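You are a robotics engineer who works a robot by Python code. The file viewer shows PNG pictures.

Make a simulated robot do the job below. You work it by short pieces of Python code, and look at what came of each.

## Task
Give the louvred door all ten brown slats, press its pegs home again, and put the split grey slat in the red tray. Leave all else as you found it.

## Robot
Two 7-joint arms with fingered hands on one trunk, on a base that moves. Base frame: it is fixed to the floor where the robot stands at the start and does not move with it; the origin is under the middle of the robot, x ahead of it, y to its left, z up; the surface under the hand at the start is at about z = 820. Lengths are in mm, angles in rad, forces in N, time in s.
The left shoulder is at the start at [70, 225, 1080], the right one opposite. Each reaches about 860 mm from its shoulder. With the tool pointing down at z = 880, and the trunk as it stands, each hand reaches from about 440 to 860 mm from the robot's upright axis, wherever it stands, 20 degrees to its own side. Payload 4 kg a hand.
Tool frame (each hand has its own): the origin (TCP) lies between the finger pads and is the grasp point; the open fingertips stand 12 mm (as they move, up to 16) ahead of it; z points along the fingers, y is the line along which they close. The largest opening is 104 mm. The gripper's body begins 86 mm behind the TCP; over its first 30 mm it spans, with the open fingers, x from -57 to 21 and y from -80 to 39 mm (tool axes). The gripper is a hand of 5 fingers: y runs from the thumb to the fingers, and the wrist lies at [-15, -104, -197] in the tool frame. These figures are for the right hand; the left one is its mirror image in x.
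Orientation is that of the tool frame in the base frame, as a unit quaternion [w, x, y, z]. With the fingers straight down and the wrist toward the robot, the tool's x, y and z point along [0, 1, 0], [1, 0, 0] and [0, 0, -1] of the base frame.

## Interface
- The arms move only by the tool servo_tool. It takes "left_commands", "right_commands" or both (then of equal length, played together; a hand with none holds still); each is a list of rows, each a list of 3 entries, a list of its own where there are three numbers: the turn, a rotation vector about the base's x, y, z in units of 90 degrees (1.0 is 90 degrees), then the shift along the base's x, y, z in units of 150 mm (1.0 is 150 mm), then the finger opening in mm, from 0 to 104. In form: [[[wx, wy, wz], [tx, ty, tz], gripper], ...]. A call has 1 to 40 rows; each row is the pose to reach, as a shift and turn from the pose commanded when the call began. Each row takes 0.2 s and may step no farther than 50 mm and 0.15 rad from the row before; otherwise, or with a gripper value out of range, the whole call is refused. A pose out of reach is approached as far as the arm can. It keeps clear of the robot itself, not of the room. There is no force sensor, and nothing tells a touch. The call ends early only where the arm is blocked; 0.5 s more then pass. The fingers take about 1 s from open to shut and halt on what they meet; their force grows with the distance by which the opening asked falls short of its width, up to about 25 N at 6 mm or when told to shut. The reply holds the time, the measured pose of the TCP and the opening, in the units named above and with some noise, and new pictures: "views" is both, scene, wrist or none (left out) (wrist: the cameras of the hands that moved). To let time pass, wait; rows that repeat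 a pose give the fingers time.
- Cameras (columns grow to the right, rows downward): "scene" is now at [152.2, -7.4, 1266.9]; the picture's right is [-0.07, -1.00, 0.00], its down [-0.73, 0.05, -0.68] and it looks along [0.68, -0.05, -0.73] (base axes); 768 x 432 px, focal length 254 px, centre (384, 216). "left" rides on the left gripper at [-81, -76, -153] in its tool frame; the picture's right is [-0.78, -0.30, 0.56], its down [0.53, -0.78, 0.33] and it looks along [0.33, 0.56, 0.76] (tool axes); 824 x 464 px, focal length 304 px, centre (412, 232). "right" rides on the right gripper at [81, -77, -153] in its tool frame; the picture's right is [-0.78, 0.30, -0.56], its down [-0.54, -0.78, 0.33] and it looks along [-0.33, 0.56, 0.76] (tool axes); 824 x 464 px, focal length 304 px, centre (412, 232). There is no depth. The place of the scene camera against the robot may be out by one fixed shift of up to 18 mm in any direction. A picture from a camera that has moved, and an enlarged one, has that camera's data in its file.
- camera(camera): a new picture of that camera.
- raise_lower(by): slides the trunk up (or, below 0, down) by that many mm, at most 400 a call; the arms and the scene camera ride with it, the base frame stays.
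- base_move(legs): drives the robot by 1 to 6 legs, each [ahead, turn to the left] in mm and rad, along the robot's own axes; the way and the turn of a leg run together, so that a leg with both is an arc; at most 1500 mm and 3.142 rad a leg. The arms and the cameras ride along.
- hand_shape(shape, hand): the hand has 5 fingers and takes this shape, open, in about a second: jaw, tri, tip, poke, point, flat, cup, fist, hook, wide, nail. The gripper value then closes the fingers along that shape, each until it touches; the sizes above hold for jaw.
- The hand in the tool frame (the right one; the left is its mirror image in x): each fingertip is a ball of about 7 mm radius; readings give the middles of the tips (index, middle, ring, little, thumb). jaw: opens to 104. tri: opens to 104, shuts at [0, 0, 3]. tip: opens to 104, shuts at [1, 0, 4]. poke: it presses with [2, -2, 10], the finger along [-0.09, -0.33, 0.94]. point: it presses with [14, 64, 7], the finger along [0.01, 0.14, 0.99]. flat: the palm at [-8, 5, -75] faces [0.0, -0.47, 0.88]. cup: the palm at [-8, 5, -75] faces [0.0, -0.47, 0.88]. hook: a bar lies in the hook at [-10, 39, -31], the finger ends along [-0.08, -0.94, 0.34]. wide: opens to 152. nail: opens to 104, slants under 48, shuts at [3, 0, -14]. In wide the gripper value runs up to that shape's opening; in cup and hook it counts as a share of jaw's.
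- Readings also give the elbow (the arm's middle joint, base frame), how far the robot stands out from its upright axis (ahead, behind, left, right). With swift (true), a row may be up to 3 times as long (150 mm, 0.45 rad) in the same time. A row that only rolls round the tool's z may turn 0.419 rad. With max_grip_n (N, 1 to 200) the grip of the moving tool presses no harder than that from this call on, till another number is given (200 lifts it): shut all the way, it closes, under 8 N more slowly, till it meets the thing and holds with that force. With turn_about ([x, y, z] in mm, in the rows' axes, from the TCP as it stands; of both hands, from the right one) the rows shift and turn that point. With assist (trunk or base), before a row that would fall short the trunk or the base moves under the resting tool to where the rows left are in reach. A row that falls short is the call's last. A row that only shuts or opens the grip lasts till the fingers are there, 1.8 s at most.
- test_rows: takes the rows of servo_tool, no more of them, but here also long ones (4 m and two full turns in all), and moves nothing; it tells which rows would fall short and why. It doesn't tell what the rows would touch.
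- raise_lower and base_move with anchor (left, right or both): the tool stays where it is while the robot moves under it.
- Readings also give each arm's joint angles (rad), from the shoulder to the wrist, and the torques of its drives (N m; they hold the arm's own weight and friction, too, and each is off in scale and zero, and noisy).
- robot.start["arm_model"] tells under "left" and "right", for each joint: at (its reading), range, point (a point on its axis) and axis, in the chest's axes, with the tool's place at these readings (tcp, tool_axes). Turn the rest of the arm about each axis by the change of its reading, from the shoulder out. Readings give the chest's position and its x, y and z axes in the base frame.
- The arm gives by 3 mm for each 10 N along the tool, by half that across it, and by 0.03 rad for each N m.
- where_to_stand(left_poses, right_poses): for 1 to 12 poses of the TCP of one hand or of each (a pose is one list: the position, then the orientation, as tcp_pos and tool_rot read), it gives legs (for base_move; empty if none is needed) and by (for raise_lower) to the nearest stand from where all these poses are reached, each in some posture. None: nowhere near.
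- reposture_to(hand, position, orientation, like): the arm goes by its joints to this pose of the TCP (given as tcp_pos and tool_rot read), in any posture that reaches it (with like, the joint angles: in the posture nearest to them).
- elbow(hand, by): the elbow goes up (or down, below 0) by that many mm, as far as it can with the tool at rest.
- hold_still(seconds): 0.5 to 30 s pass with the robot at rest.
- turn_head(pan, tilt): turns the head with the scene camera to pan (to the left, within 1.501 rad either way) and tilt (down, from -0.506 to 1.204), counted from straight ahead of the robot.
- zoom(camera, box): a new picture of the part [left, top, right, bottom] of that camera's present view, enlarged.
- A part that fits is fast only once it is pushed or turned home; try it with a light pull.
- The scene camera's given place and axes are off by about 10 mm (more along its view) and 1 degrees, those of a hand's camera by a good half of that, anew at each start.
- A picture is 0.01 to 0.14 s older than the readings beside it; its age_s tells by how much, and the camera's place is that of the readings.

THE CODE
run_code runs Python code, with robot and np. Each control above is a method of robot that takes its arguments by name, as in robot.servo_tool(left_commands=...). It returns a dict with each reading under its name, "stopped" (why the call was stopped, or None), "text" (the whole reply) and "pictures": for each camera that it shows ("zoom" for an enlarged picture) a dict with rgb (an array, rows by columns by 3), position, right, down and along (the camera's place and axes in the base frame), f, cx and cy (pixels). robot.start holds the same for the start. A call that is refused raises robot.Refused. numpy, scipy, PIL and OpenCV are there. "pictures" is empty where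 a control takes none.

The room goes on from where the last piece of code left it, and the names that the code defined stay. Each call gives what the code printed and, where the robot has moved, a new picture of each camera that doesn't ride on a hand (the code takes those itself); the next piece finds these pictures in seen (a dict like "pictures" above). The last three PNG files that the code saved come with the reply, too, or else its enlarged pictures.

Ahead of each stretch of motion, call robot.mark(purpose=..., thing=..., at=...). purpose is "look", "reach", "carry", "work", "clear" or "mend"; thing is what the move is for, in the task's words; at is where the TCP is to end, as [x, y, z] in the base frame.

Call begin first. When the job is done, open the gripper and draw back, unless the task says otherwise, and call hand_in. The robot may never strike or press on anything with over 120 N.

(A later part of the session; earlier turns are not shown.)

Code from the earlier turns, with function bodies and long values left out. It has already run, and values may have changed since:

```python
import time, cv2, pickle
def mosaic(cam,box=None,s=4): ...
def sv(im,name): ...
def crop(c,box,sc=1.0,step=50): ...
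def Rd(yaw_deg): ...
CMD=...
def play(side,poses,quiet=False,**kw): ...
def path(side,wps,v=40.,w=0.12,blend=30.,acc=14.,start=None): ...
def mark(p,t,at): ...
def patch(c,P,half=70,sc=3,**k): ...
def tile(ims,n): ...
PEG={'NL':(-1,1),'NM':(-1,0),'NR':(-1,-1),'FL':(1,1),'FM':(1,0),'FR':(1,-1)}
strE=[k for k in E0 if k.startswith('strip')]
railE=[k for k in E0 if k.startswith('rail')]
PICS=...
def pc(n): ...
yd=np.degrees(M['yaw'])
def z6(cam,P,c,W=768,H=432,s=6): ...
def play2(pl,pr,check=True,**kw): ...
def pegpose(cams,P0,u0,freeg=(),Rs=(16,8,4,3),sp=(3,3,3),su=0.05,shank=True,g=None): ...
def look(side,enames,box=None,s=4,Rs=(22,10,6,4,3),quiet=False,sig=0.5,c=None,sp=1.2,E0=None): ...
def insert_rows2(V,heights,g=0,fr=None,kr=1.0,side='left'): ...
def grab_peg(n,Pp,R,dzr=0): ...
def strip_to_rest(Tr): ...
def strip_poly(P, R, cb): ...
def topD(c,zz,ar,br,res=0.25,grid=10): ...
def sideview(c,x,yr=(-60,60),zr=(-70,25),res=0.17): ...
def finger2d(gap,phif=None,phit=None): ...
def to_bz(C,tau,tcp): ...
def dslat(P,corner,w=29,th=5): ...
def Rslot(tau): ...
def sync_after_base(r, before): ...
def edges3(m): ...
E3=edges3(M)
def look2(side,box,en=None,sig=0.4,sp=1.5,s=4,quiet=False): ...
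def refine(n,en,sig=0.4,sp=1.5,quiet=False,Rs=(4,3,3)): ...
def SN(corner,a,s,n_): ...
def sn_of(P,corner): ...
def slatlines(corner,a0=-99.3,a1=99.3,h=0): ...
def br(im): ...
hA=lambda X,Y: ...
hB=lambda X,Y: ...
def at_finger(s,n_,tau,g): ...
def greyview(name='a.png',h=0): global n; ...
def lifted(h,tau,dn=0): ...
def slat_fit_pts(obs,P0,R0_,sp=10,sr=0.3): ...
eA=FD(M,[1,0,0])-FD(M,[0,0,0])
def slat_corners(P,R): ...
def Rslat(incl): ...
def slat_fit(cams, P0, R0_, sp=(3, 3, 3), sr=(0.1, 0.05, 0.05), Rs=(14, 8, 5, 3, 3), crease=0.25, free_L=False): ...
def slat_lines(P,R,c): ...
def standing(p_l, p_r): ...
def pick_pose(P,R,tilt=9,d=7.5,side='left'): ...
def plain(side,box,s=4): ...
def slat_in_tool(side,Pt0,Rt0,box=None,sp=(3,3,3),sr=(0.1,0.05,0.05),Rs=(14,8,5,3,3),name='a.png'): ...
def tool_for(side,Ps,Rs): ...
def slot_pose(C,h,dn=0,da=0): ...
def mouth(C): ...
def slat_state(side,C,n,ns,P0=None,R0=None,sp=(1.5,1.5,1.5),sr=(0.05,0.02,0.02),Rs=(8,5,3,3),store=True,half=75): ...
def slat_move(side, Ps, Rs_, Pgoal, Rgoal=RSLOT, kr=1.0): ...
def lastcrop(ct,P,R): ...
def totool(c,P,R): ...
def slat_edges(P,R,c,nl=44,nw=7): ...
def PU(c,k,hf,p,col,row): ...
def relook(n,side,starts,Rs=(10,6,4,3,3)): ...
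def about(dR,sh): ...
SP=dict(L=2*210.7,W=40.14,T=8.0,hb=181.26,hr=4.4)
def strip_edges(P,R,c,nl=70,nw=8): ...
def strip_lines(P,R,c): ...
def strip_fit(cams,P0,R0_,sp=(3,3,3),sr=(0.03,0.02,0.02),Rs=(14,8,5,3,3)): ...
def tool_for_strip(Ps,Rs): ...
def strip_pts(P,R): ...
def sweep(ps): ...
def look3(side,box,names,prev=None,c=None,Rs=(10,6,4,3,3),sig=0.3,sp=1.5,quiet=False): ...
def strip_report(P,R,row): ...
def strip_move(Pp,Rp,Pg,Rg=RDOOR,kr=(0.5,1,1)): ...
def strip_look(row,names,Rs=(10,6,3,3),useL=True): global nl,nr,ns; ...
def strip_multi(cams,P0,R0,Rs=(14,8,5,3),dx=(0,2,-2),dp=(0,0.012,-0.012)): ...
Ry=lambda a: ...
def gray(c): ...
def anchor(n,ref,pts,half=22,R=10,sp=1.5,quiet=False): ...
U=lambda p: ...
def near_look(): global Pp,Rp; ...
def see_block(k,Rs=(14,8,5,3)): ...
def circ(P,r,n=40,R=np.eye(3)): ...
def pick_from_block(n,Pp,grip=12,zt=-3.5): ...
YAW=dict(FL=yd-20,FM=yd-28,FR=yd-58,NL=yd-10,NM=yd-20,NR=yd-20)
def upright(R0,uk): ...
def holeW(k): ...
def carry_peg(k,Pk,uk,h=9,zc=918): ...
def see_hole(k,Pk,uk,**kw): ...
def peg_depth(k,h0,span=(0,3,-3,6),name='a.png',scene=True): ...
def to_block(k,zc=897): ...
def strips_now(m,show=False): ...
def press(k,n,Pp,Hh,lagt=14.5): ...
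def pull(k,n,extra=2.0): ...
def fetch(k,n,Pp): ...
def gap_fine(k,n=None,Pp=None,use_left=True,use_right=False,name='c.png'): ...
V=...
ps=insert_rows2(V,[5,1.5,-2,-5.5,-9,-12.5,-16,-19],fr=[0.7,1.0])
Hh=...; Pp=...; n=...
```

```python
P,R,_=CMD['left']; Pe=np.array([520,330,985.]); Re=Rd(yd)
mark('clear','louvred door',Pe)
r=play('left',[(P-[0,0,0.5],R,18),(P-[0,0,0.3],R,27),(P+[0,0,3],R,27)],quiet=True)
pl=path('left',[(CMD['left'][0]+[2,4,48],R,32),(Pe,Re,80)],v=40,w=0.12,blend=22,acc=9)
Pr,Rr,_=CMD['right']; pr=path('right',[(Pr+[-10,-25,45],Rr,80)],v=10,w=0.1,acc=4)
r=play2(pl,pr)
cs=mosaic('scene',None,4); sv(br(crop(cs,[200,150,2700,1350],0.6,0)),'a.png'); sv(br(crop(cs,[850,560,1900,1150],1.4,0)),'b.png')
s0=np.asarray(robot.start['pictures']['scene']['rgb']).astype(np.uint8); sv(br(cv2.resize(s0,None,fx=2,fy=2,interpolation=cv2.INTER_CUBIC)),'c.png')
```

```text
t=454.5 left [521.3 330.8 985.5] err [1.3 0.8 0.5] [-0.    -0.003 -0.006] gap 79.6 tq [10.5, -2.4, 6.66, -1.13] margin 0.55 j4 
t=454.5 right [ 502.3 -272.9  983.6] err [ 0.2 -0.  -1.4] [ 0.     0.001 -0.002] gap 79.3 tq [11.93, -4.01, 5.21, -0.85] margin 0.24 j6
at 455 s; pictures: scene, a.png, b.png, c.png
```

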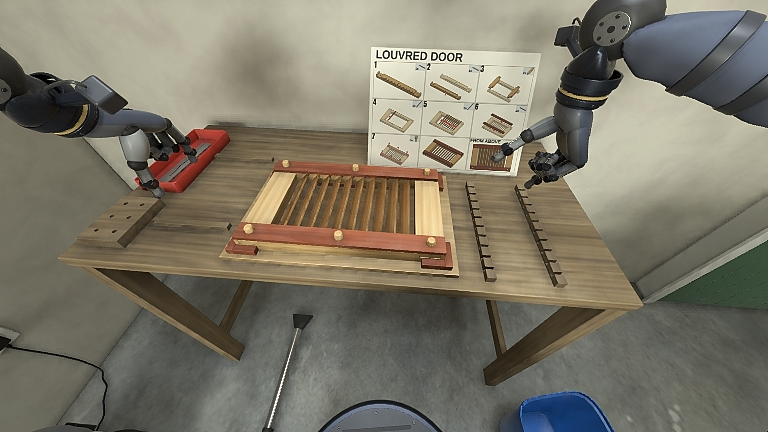

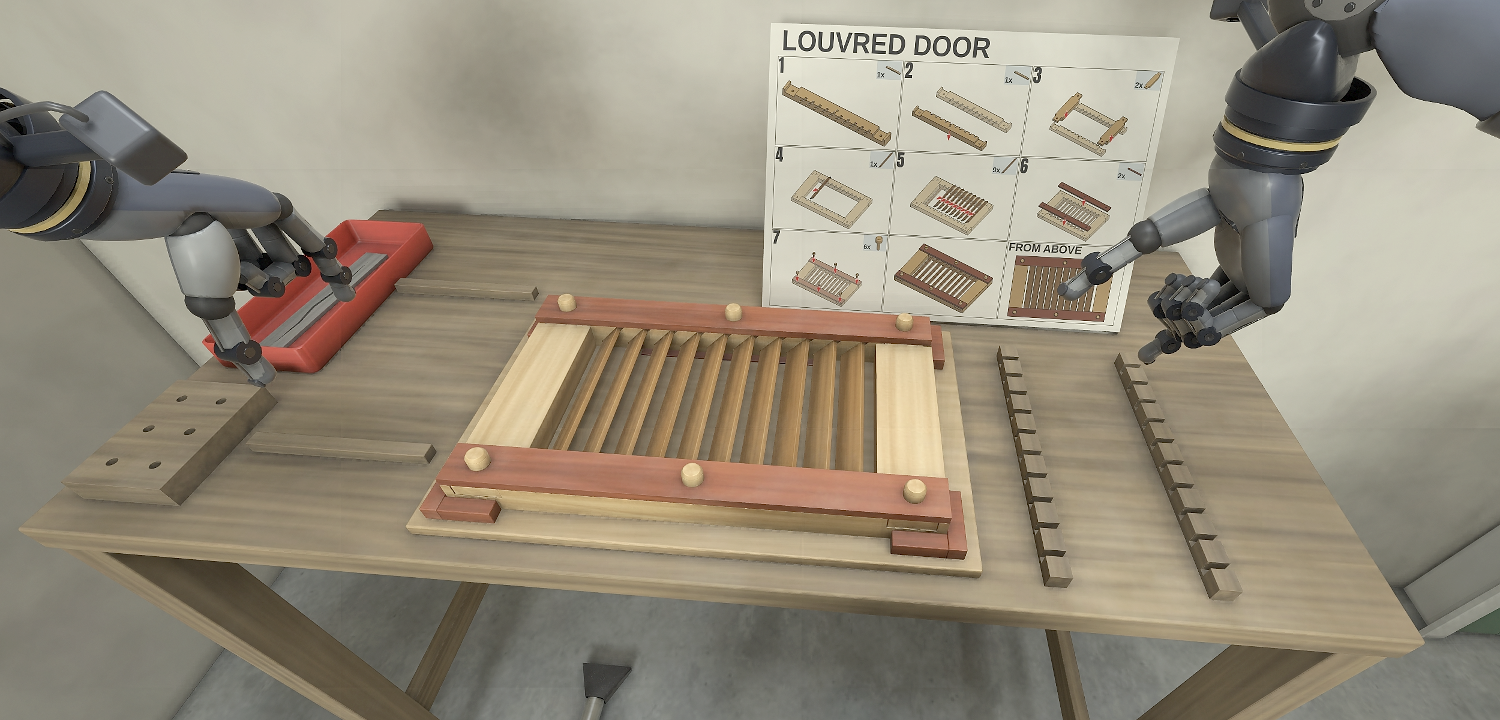

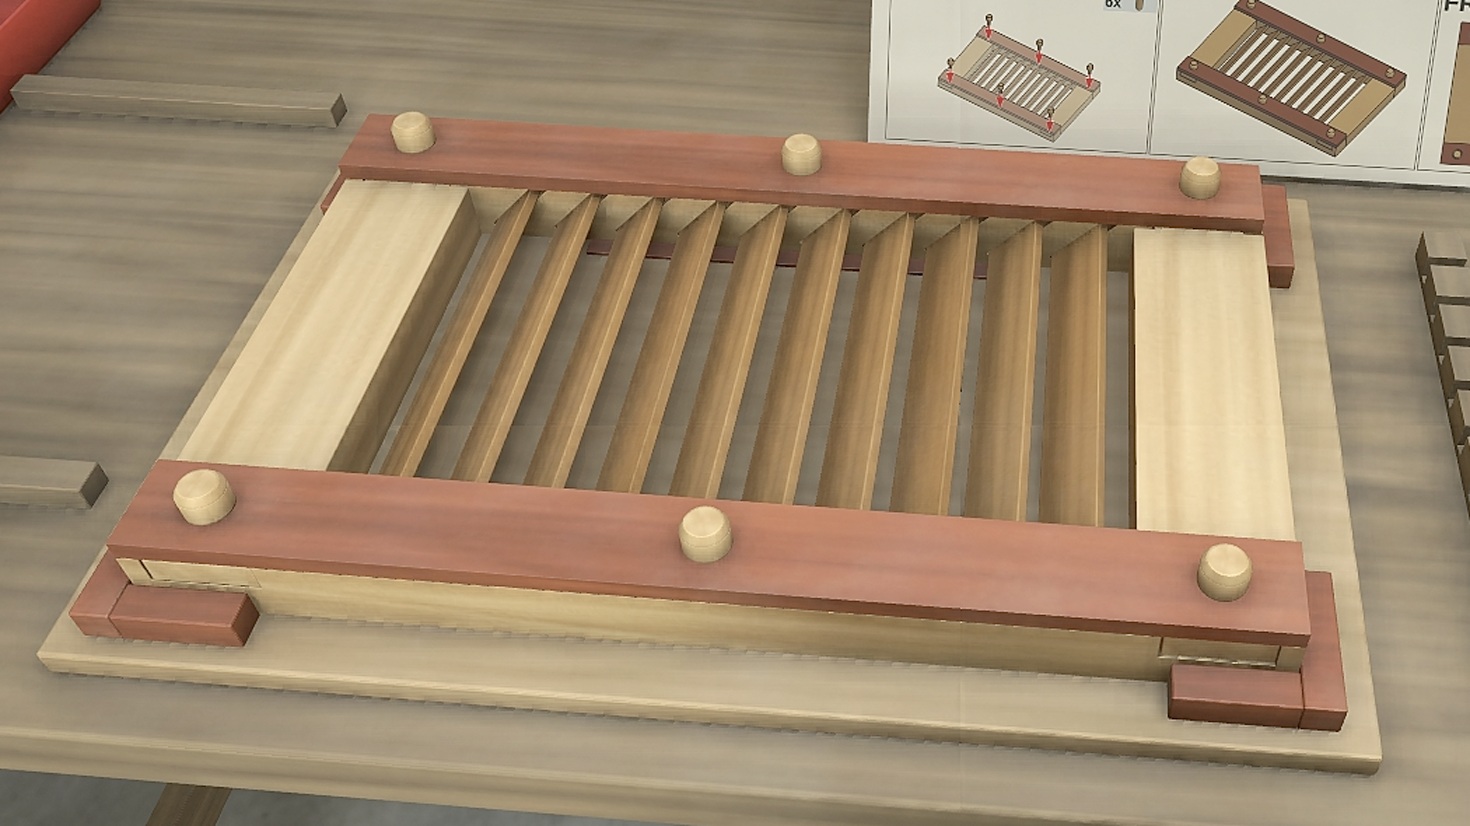

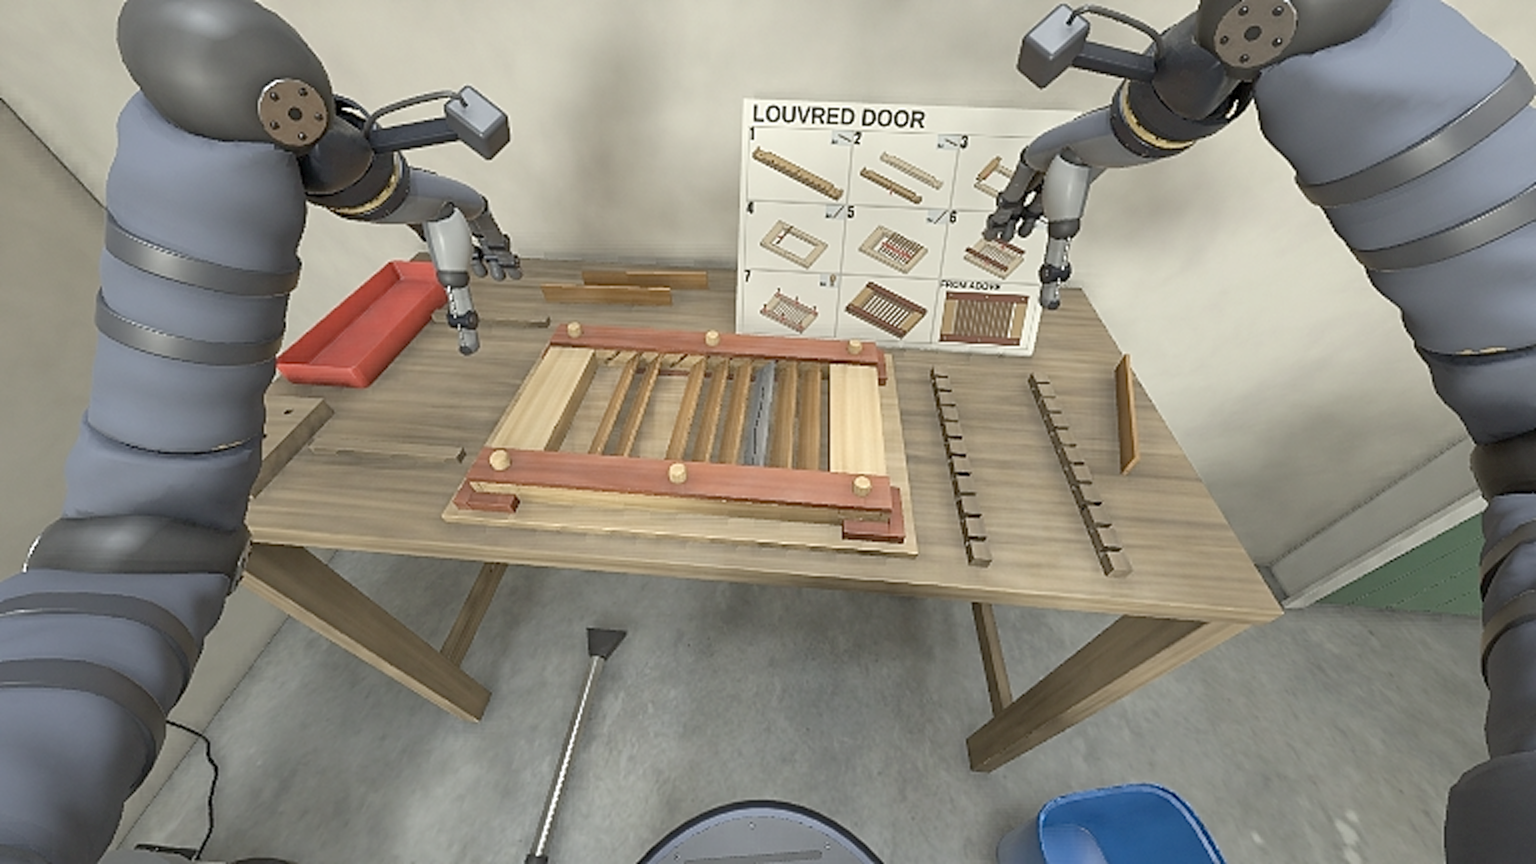

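```python
m=look('scene',strE+railE,[192,108,576,324],E0=E3,quiet=True); ST_=strips_now(m); cS=pc(m); ims=[]
for k in('FL','FM','FR','NL','NM','NR'):
    Ps_,Rs_=ST_[1 if k[0]=='F' else -1]; Hh=Ps_+Rs_@[PEG[k][1]*SP['hb'],0,0]; cz=z6('scene',Hh,cS)
    Pp,u,_,q=pegpose([cz],Hh,[0,0,1],sp=(0.3,0.3,2),su=0.003,shank=False,Rs=(5,3,3)); print(k,np.round(Pp-Hh,2),q)
    ims.append(br(patch(cz,Hh+[0,0,5],70,3)))
sv(tile(ims,3),'a.png')
cl=mosaic('left',None,2); sv(br(cl['rgb']),'b.png')
```

```text
[(202, 146)] holes L,M,R (da,db,dz): [-1.03  0.74  0.21] [-0.84  0.74  0.2 ] [-0.64  0.74  0.19] roll -0.000
[(199, 159)] holes L,M,R (da,db,dz): [ 0.56 -0.25 -0.08] [ 0.02 -0.25 -0.09] [-0.52 -0.24 -0.11] roll -0.000
FL [ 0.12 -0.2   0.16] (56, 0.8214285714285714)
FM [ 0.05 -0.06  0.32] (56, 0.4107142857142857)
FR [-0.08 -0.34  0.04] (40, 0.725)
NL [-0.18  0.31  0.3 ] (56, 0.875)
NM [ 0.08  0.05 -0.3 ] (56, 0.5892857142857143)
NR [-0.12 -0.33 -0.24] (56, 0.7678571428571429)
at 455 s; pictures: a.png, b.png
```

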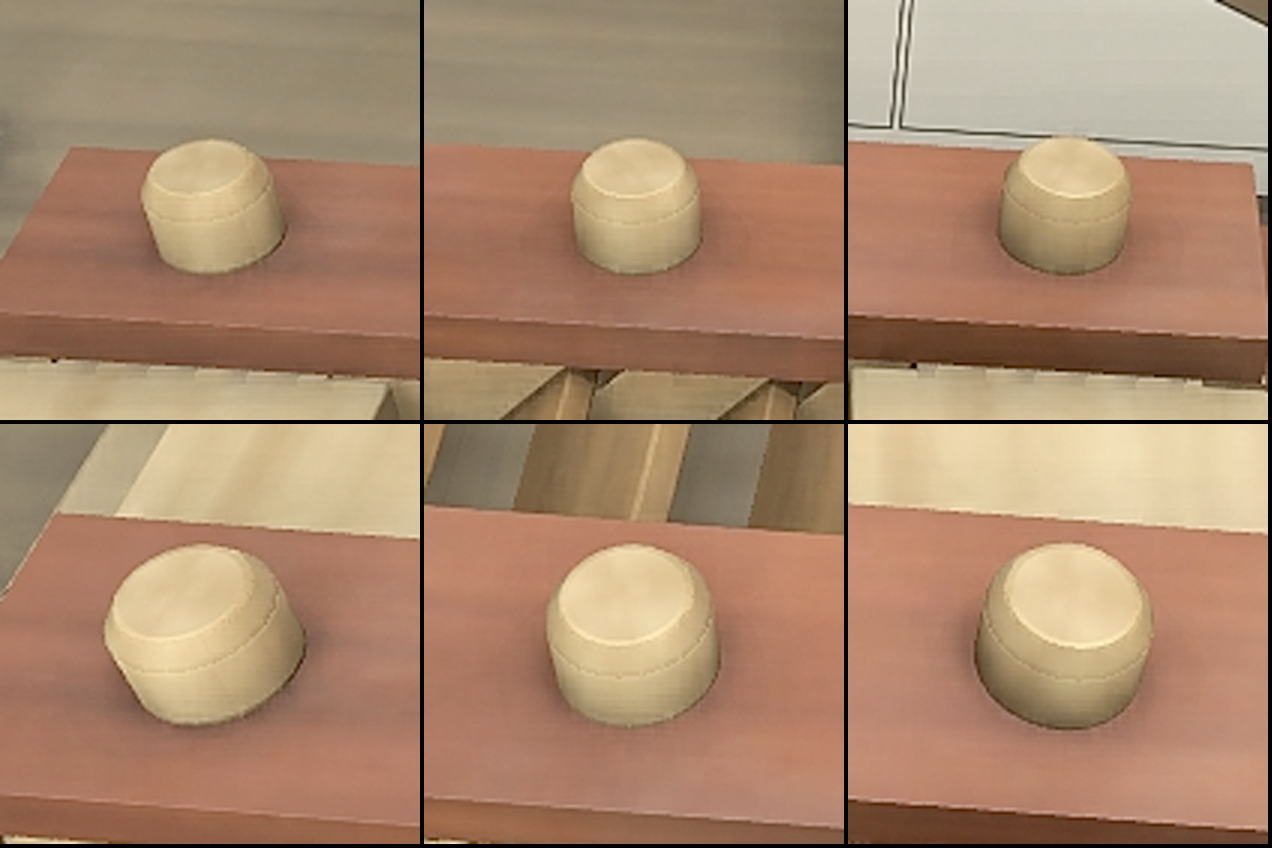

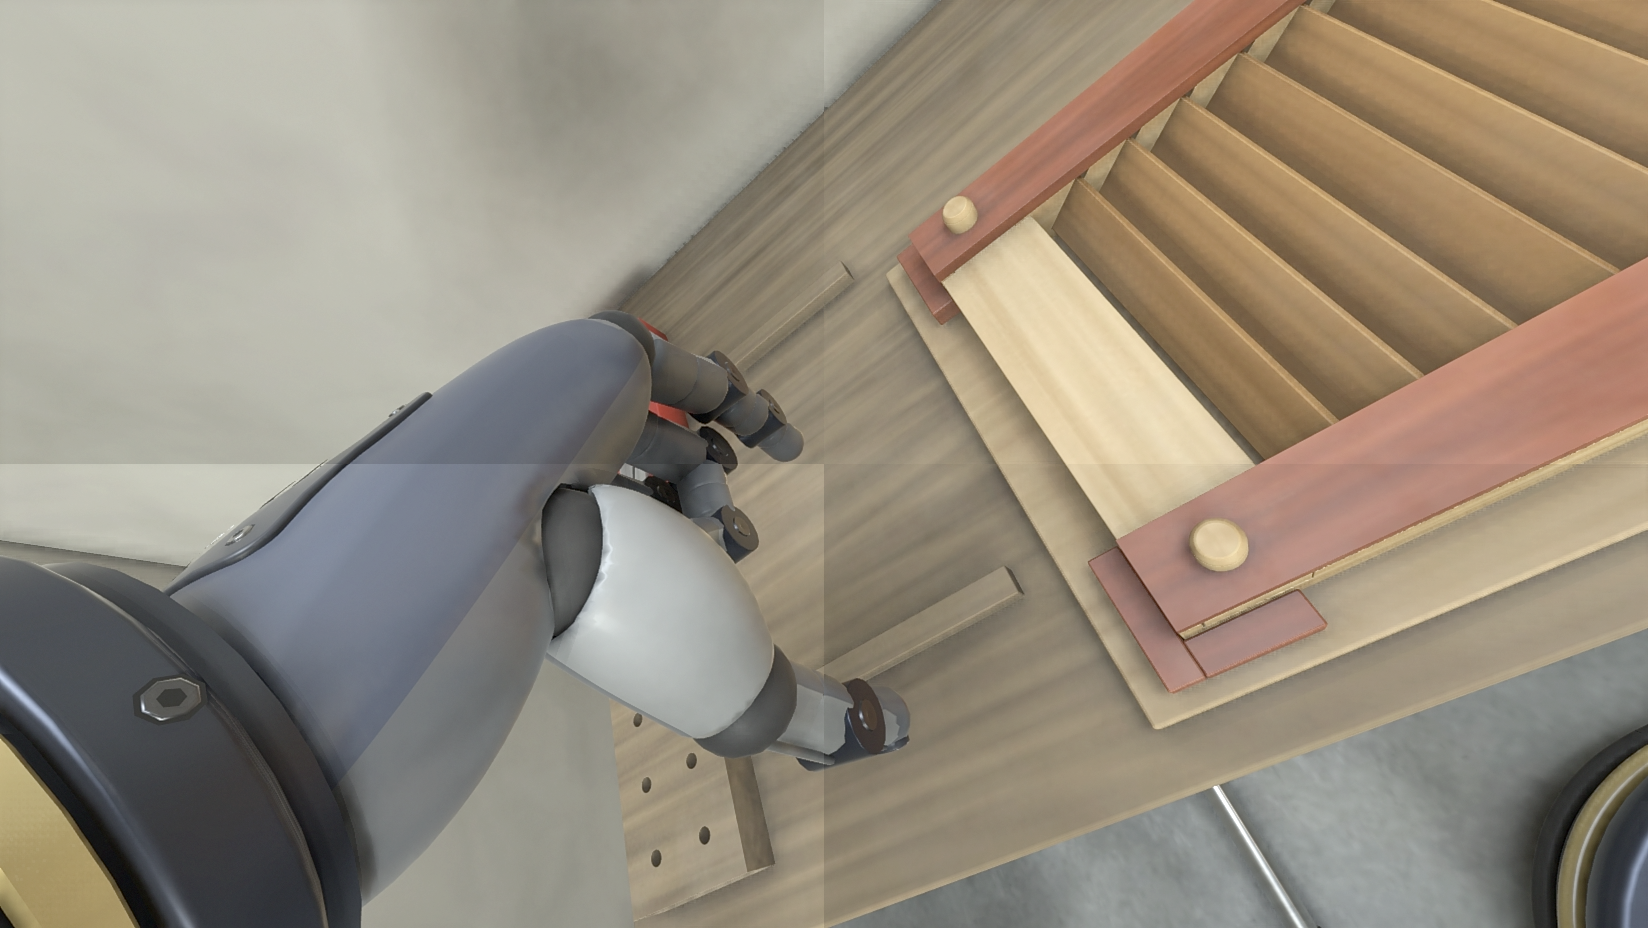

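Request:
hand_in()

```text
Handed in.
```

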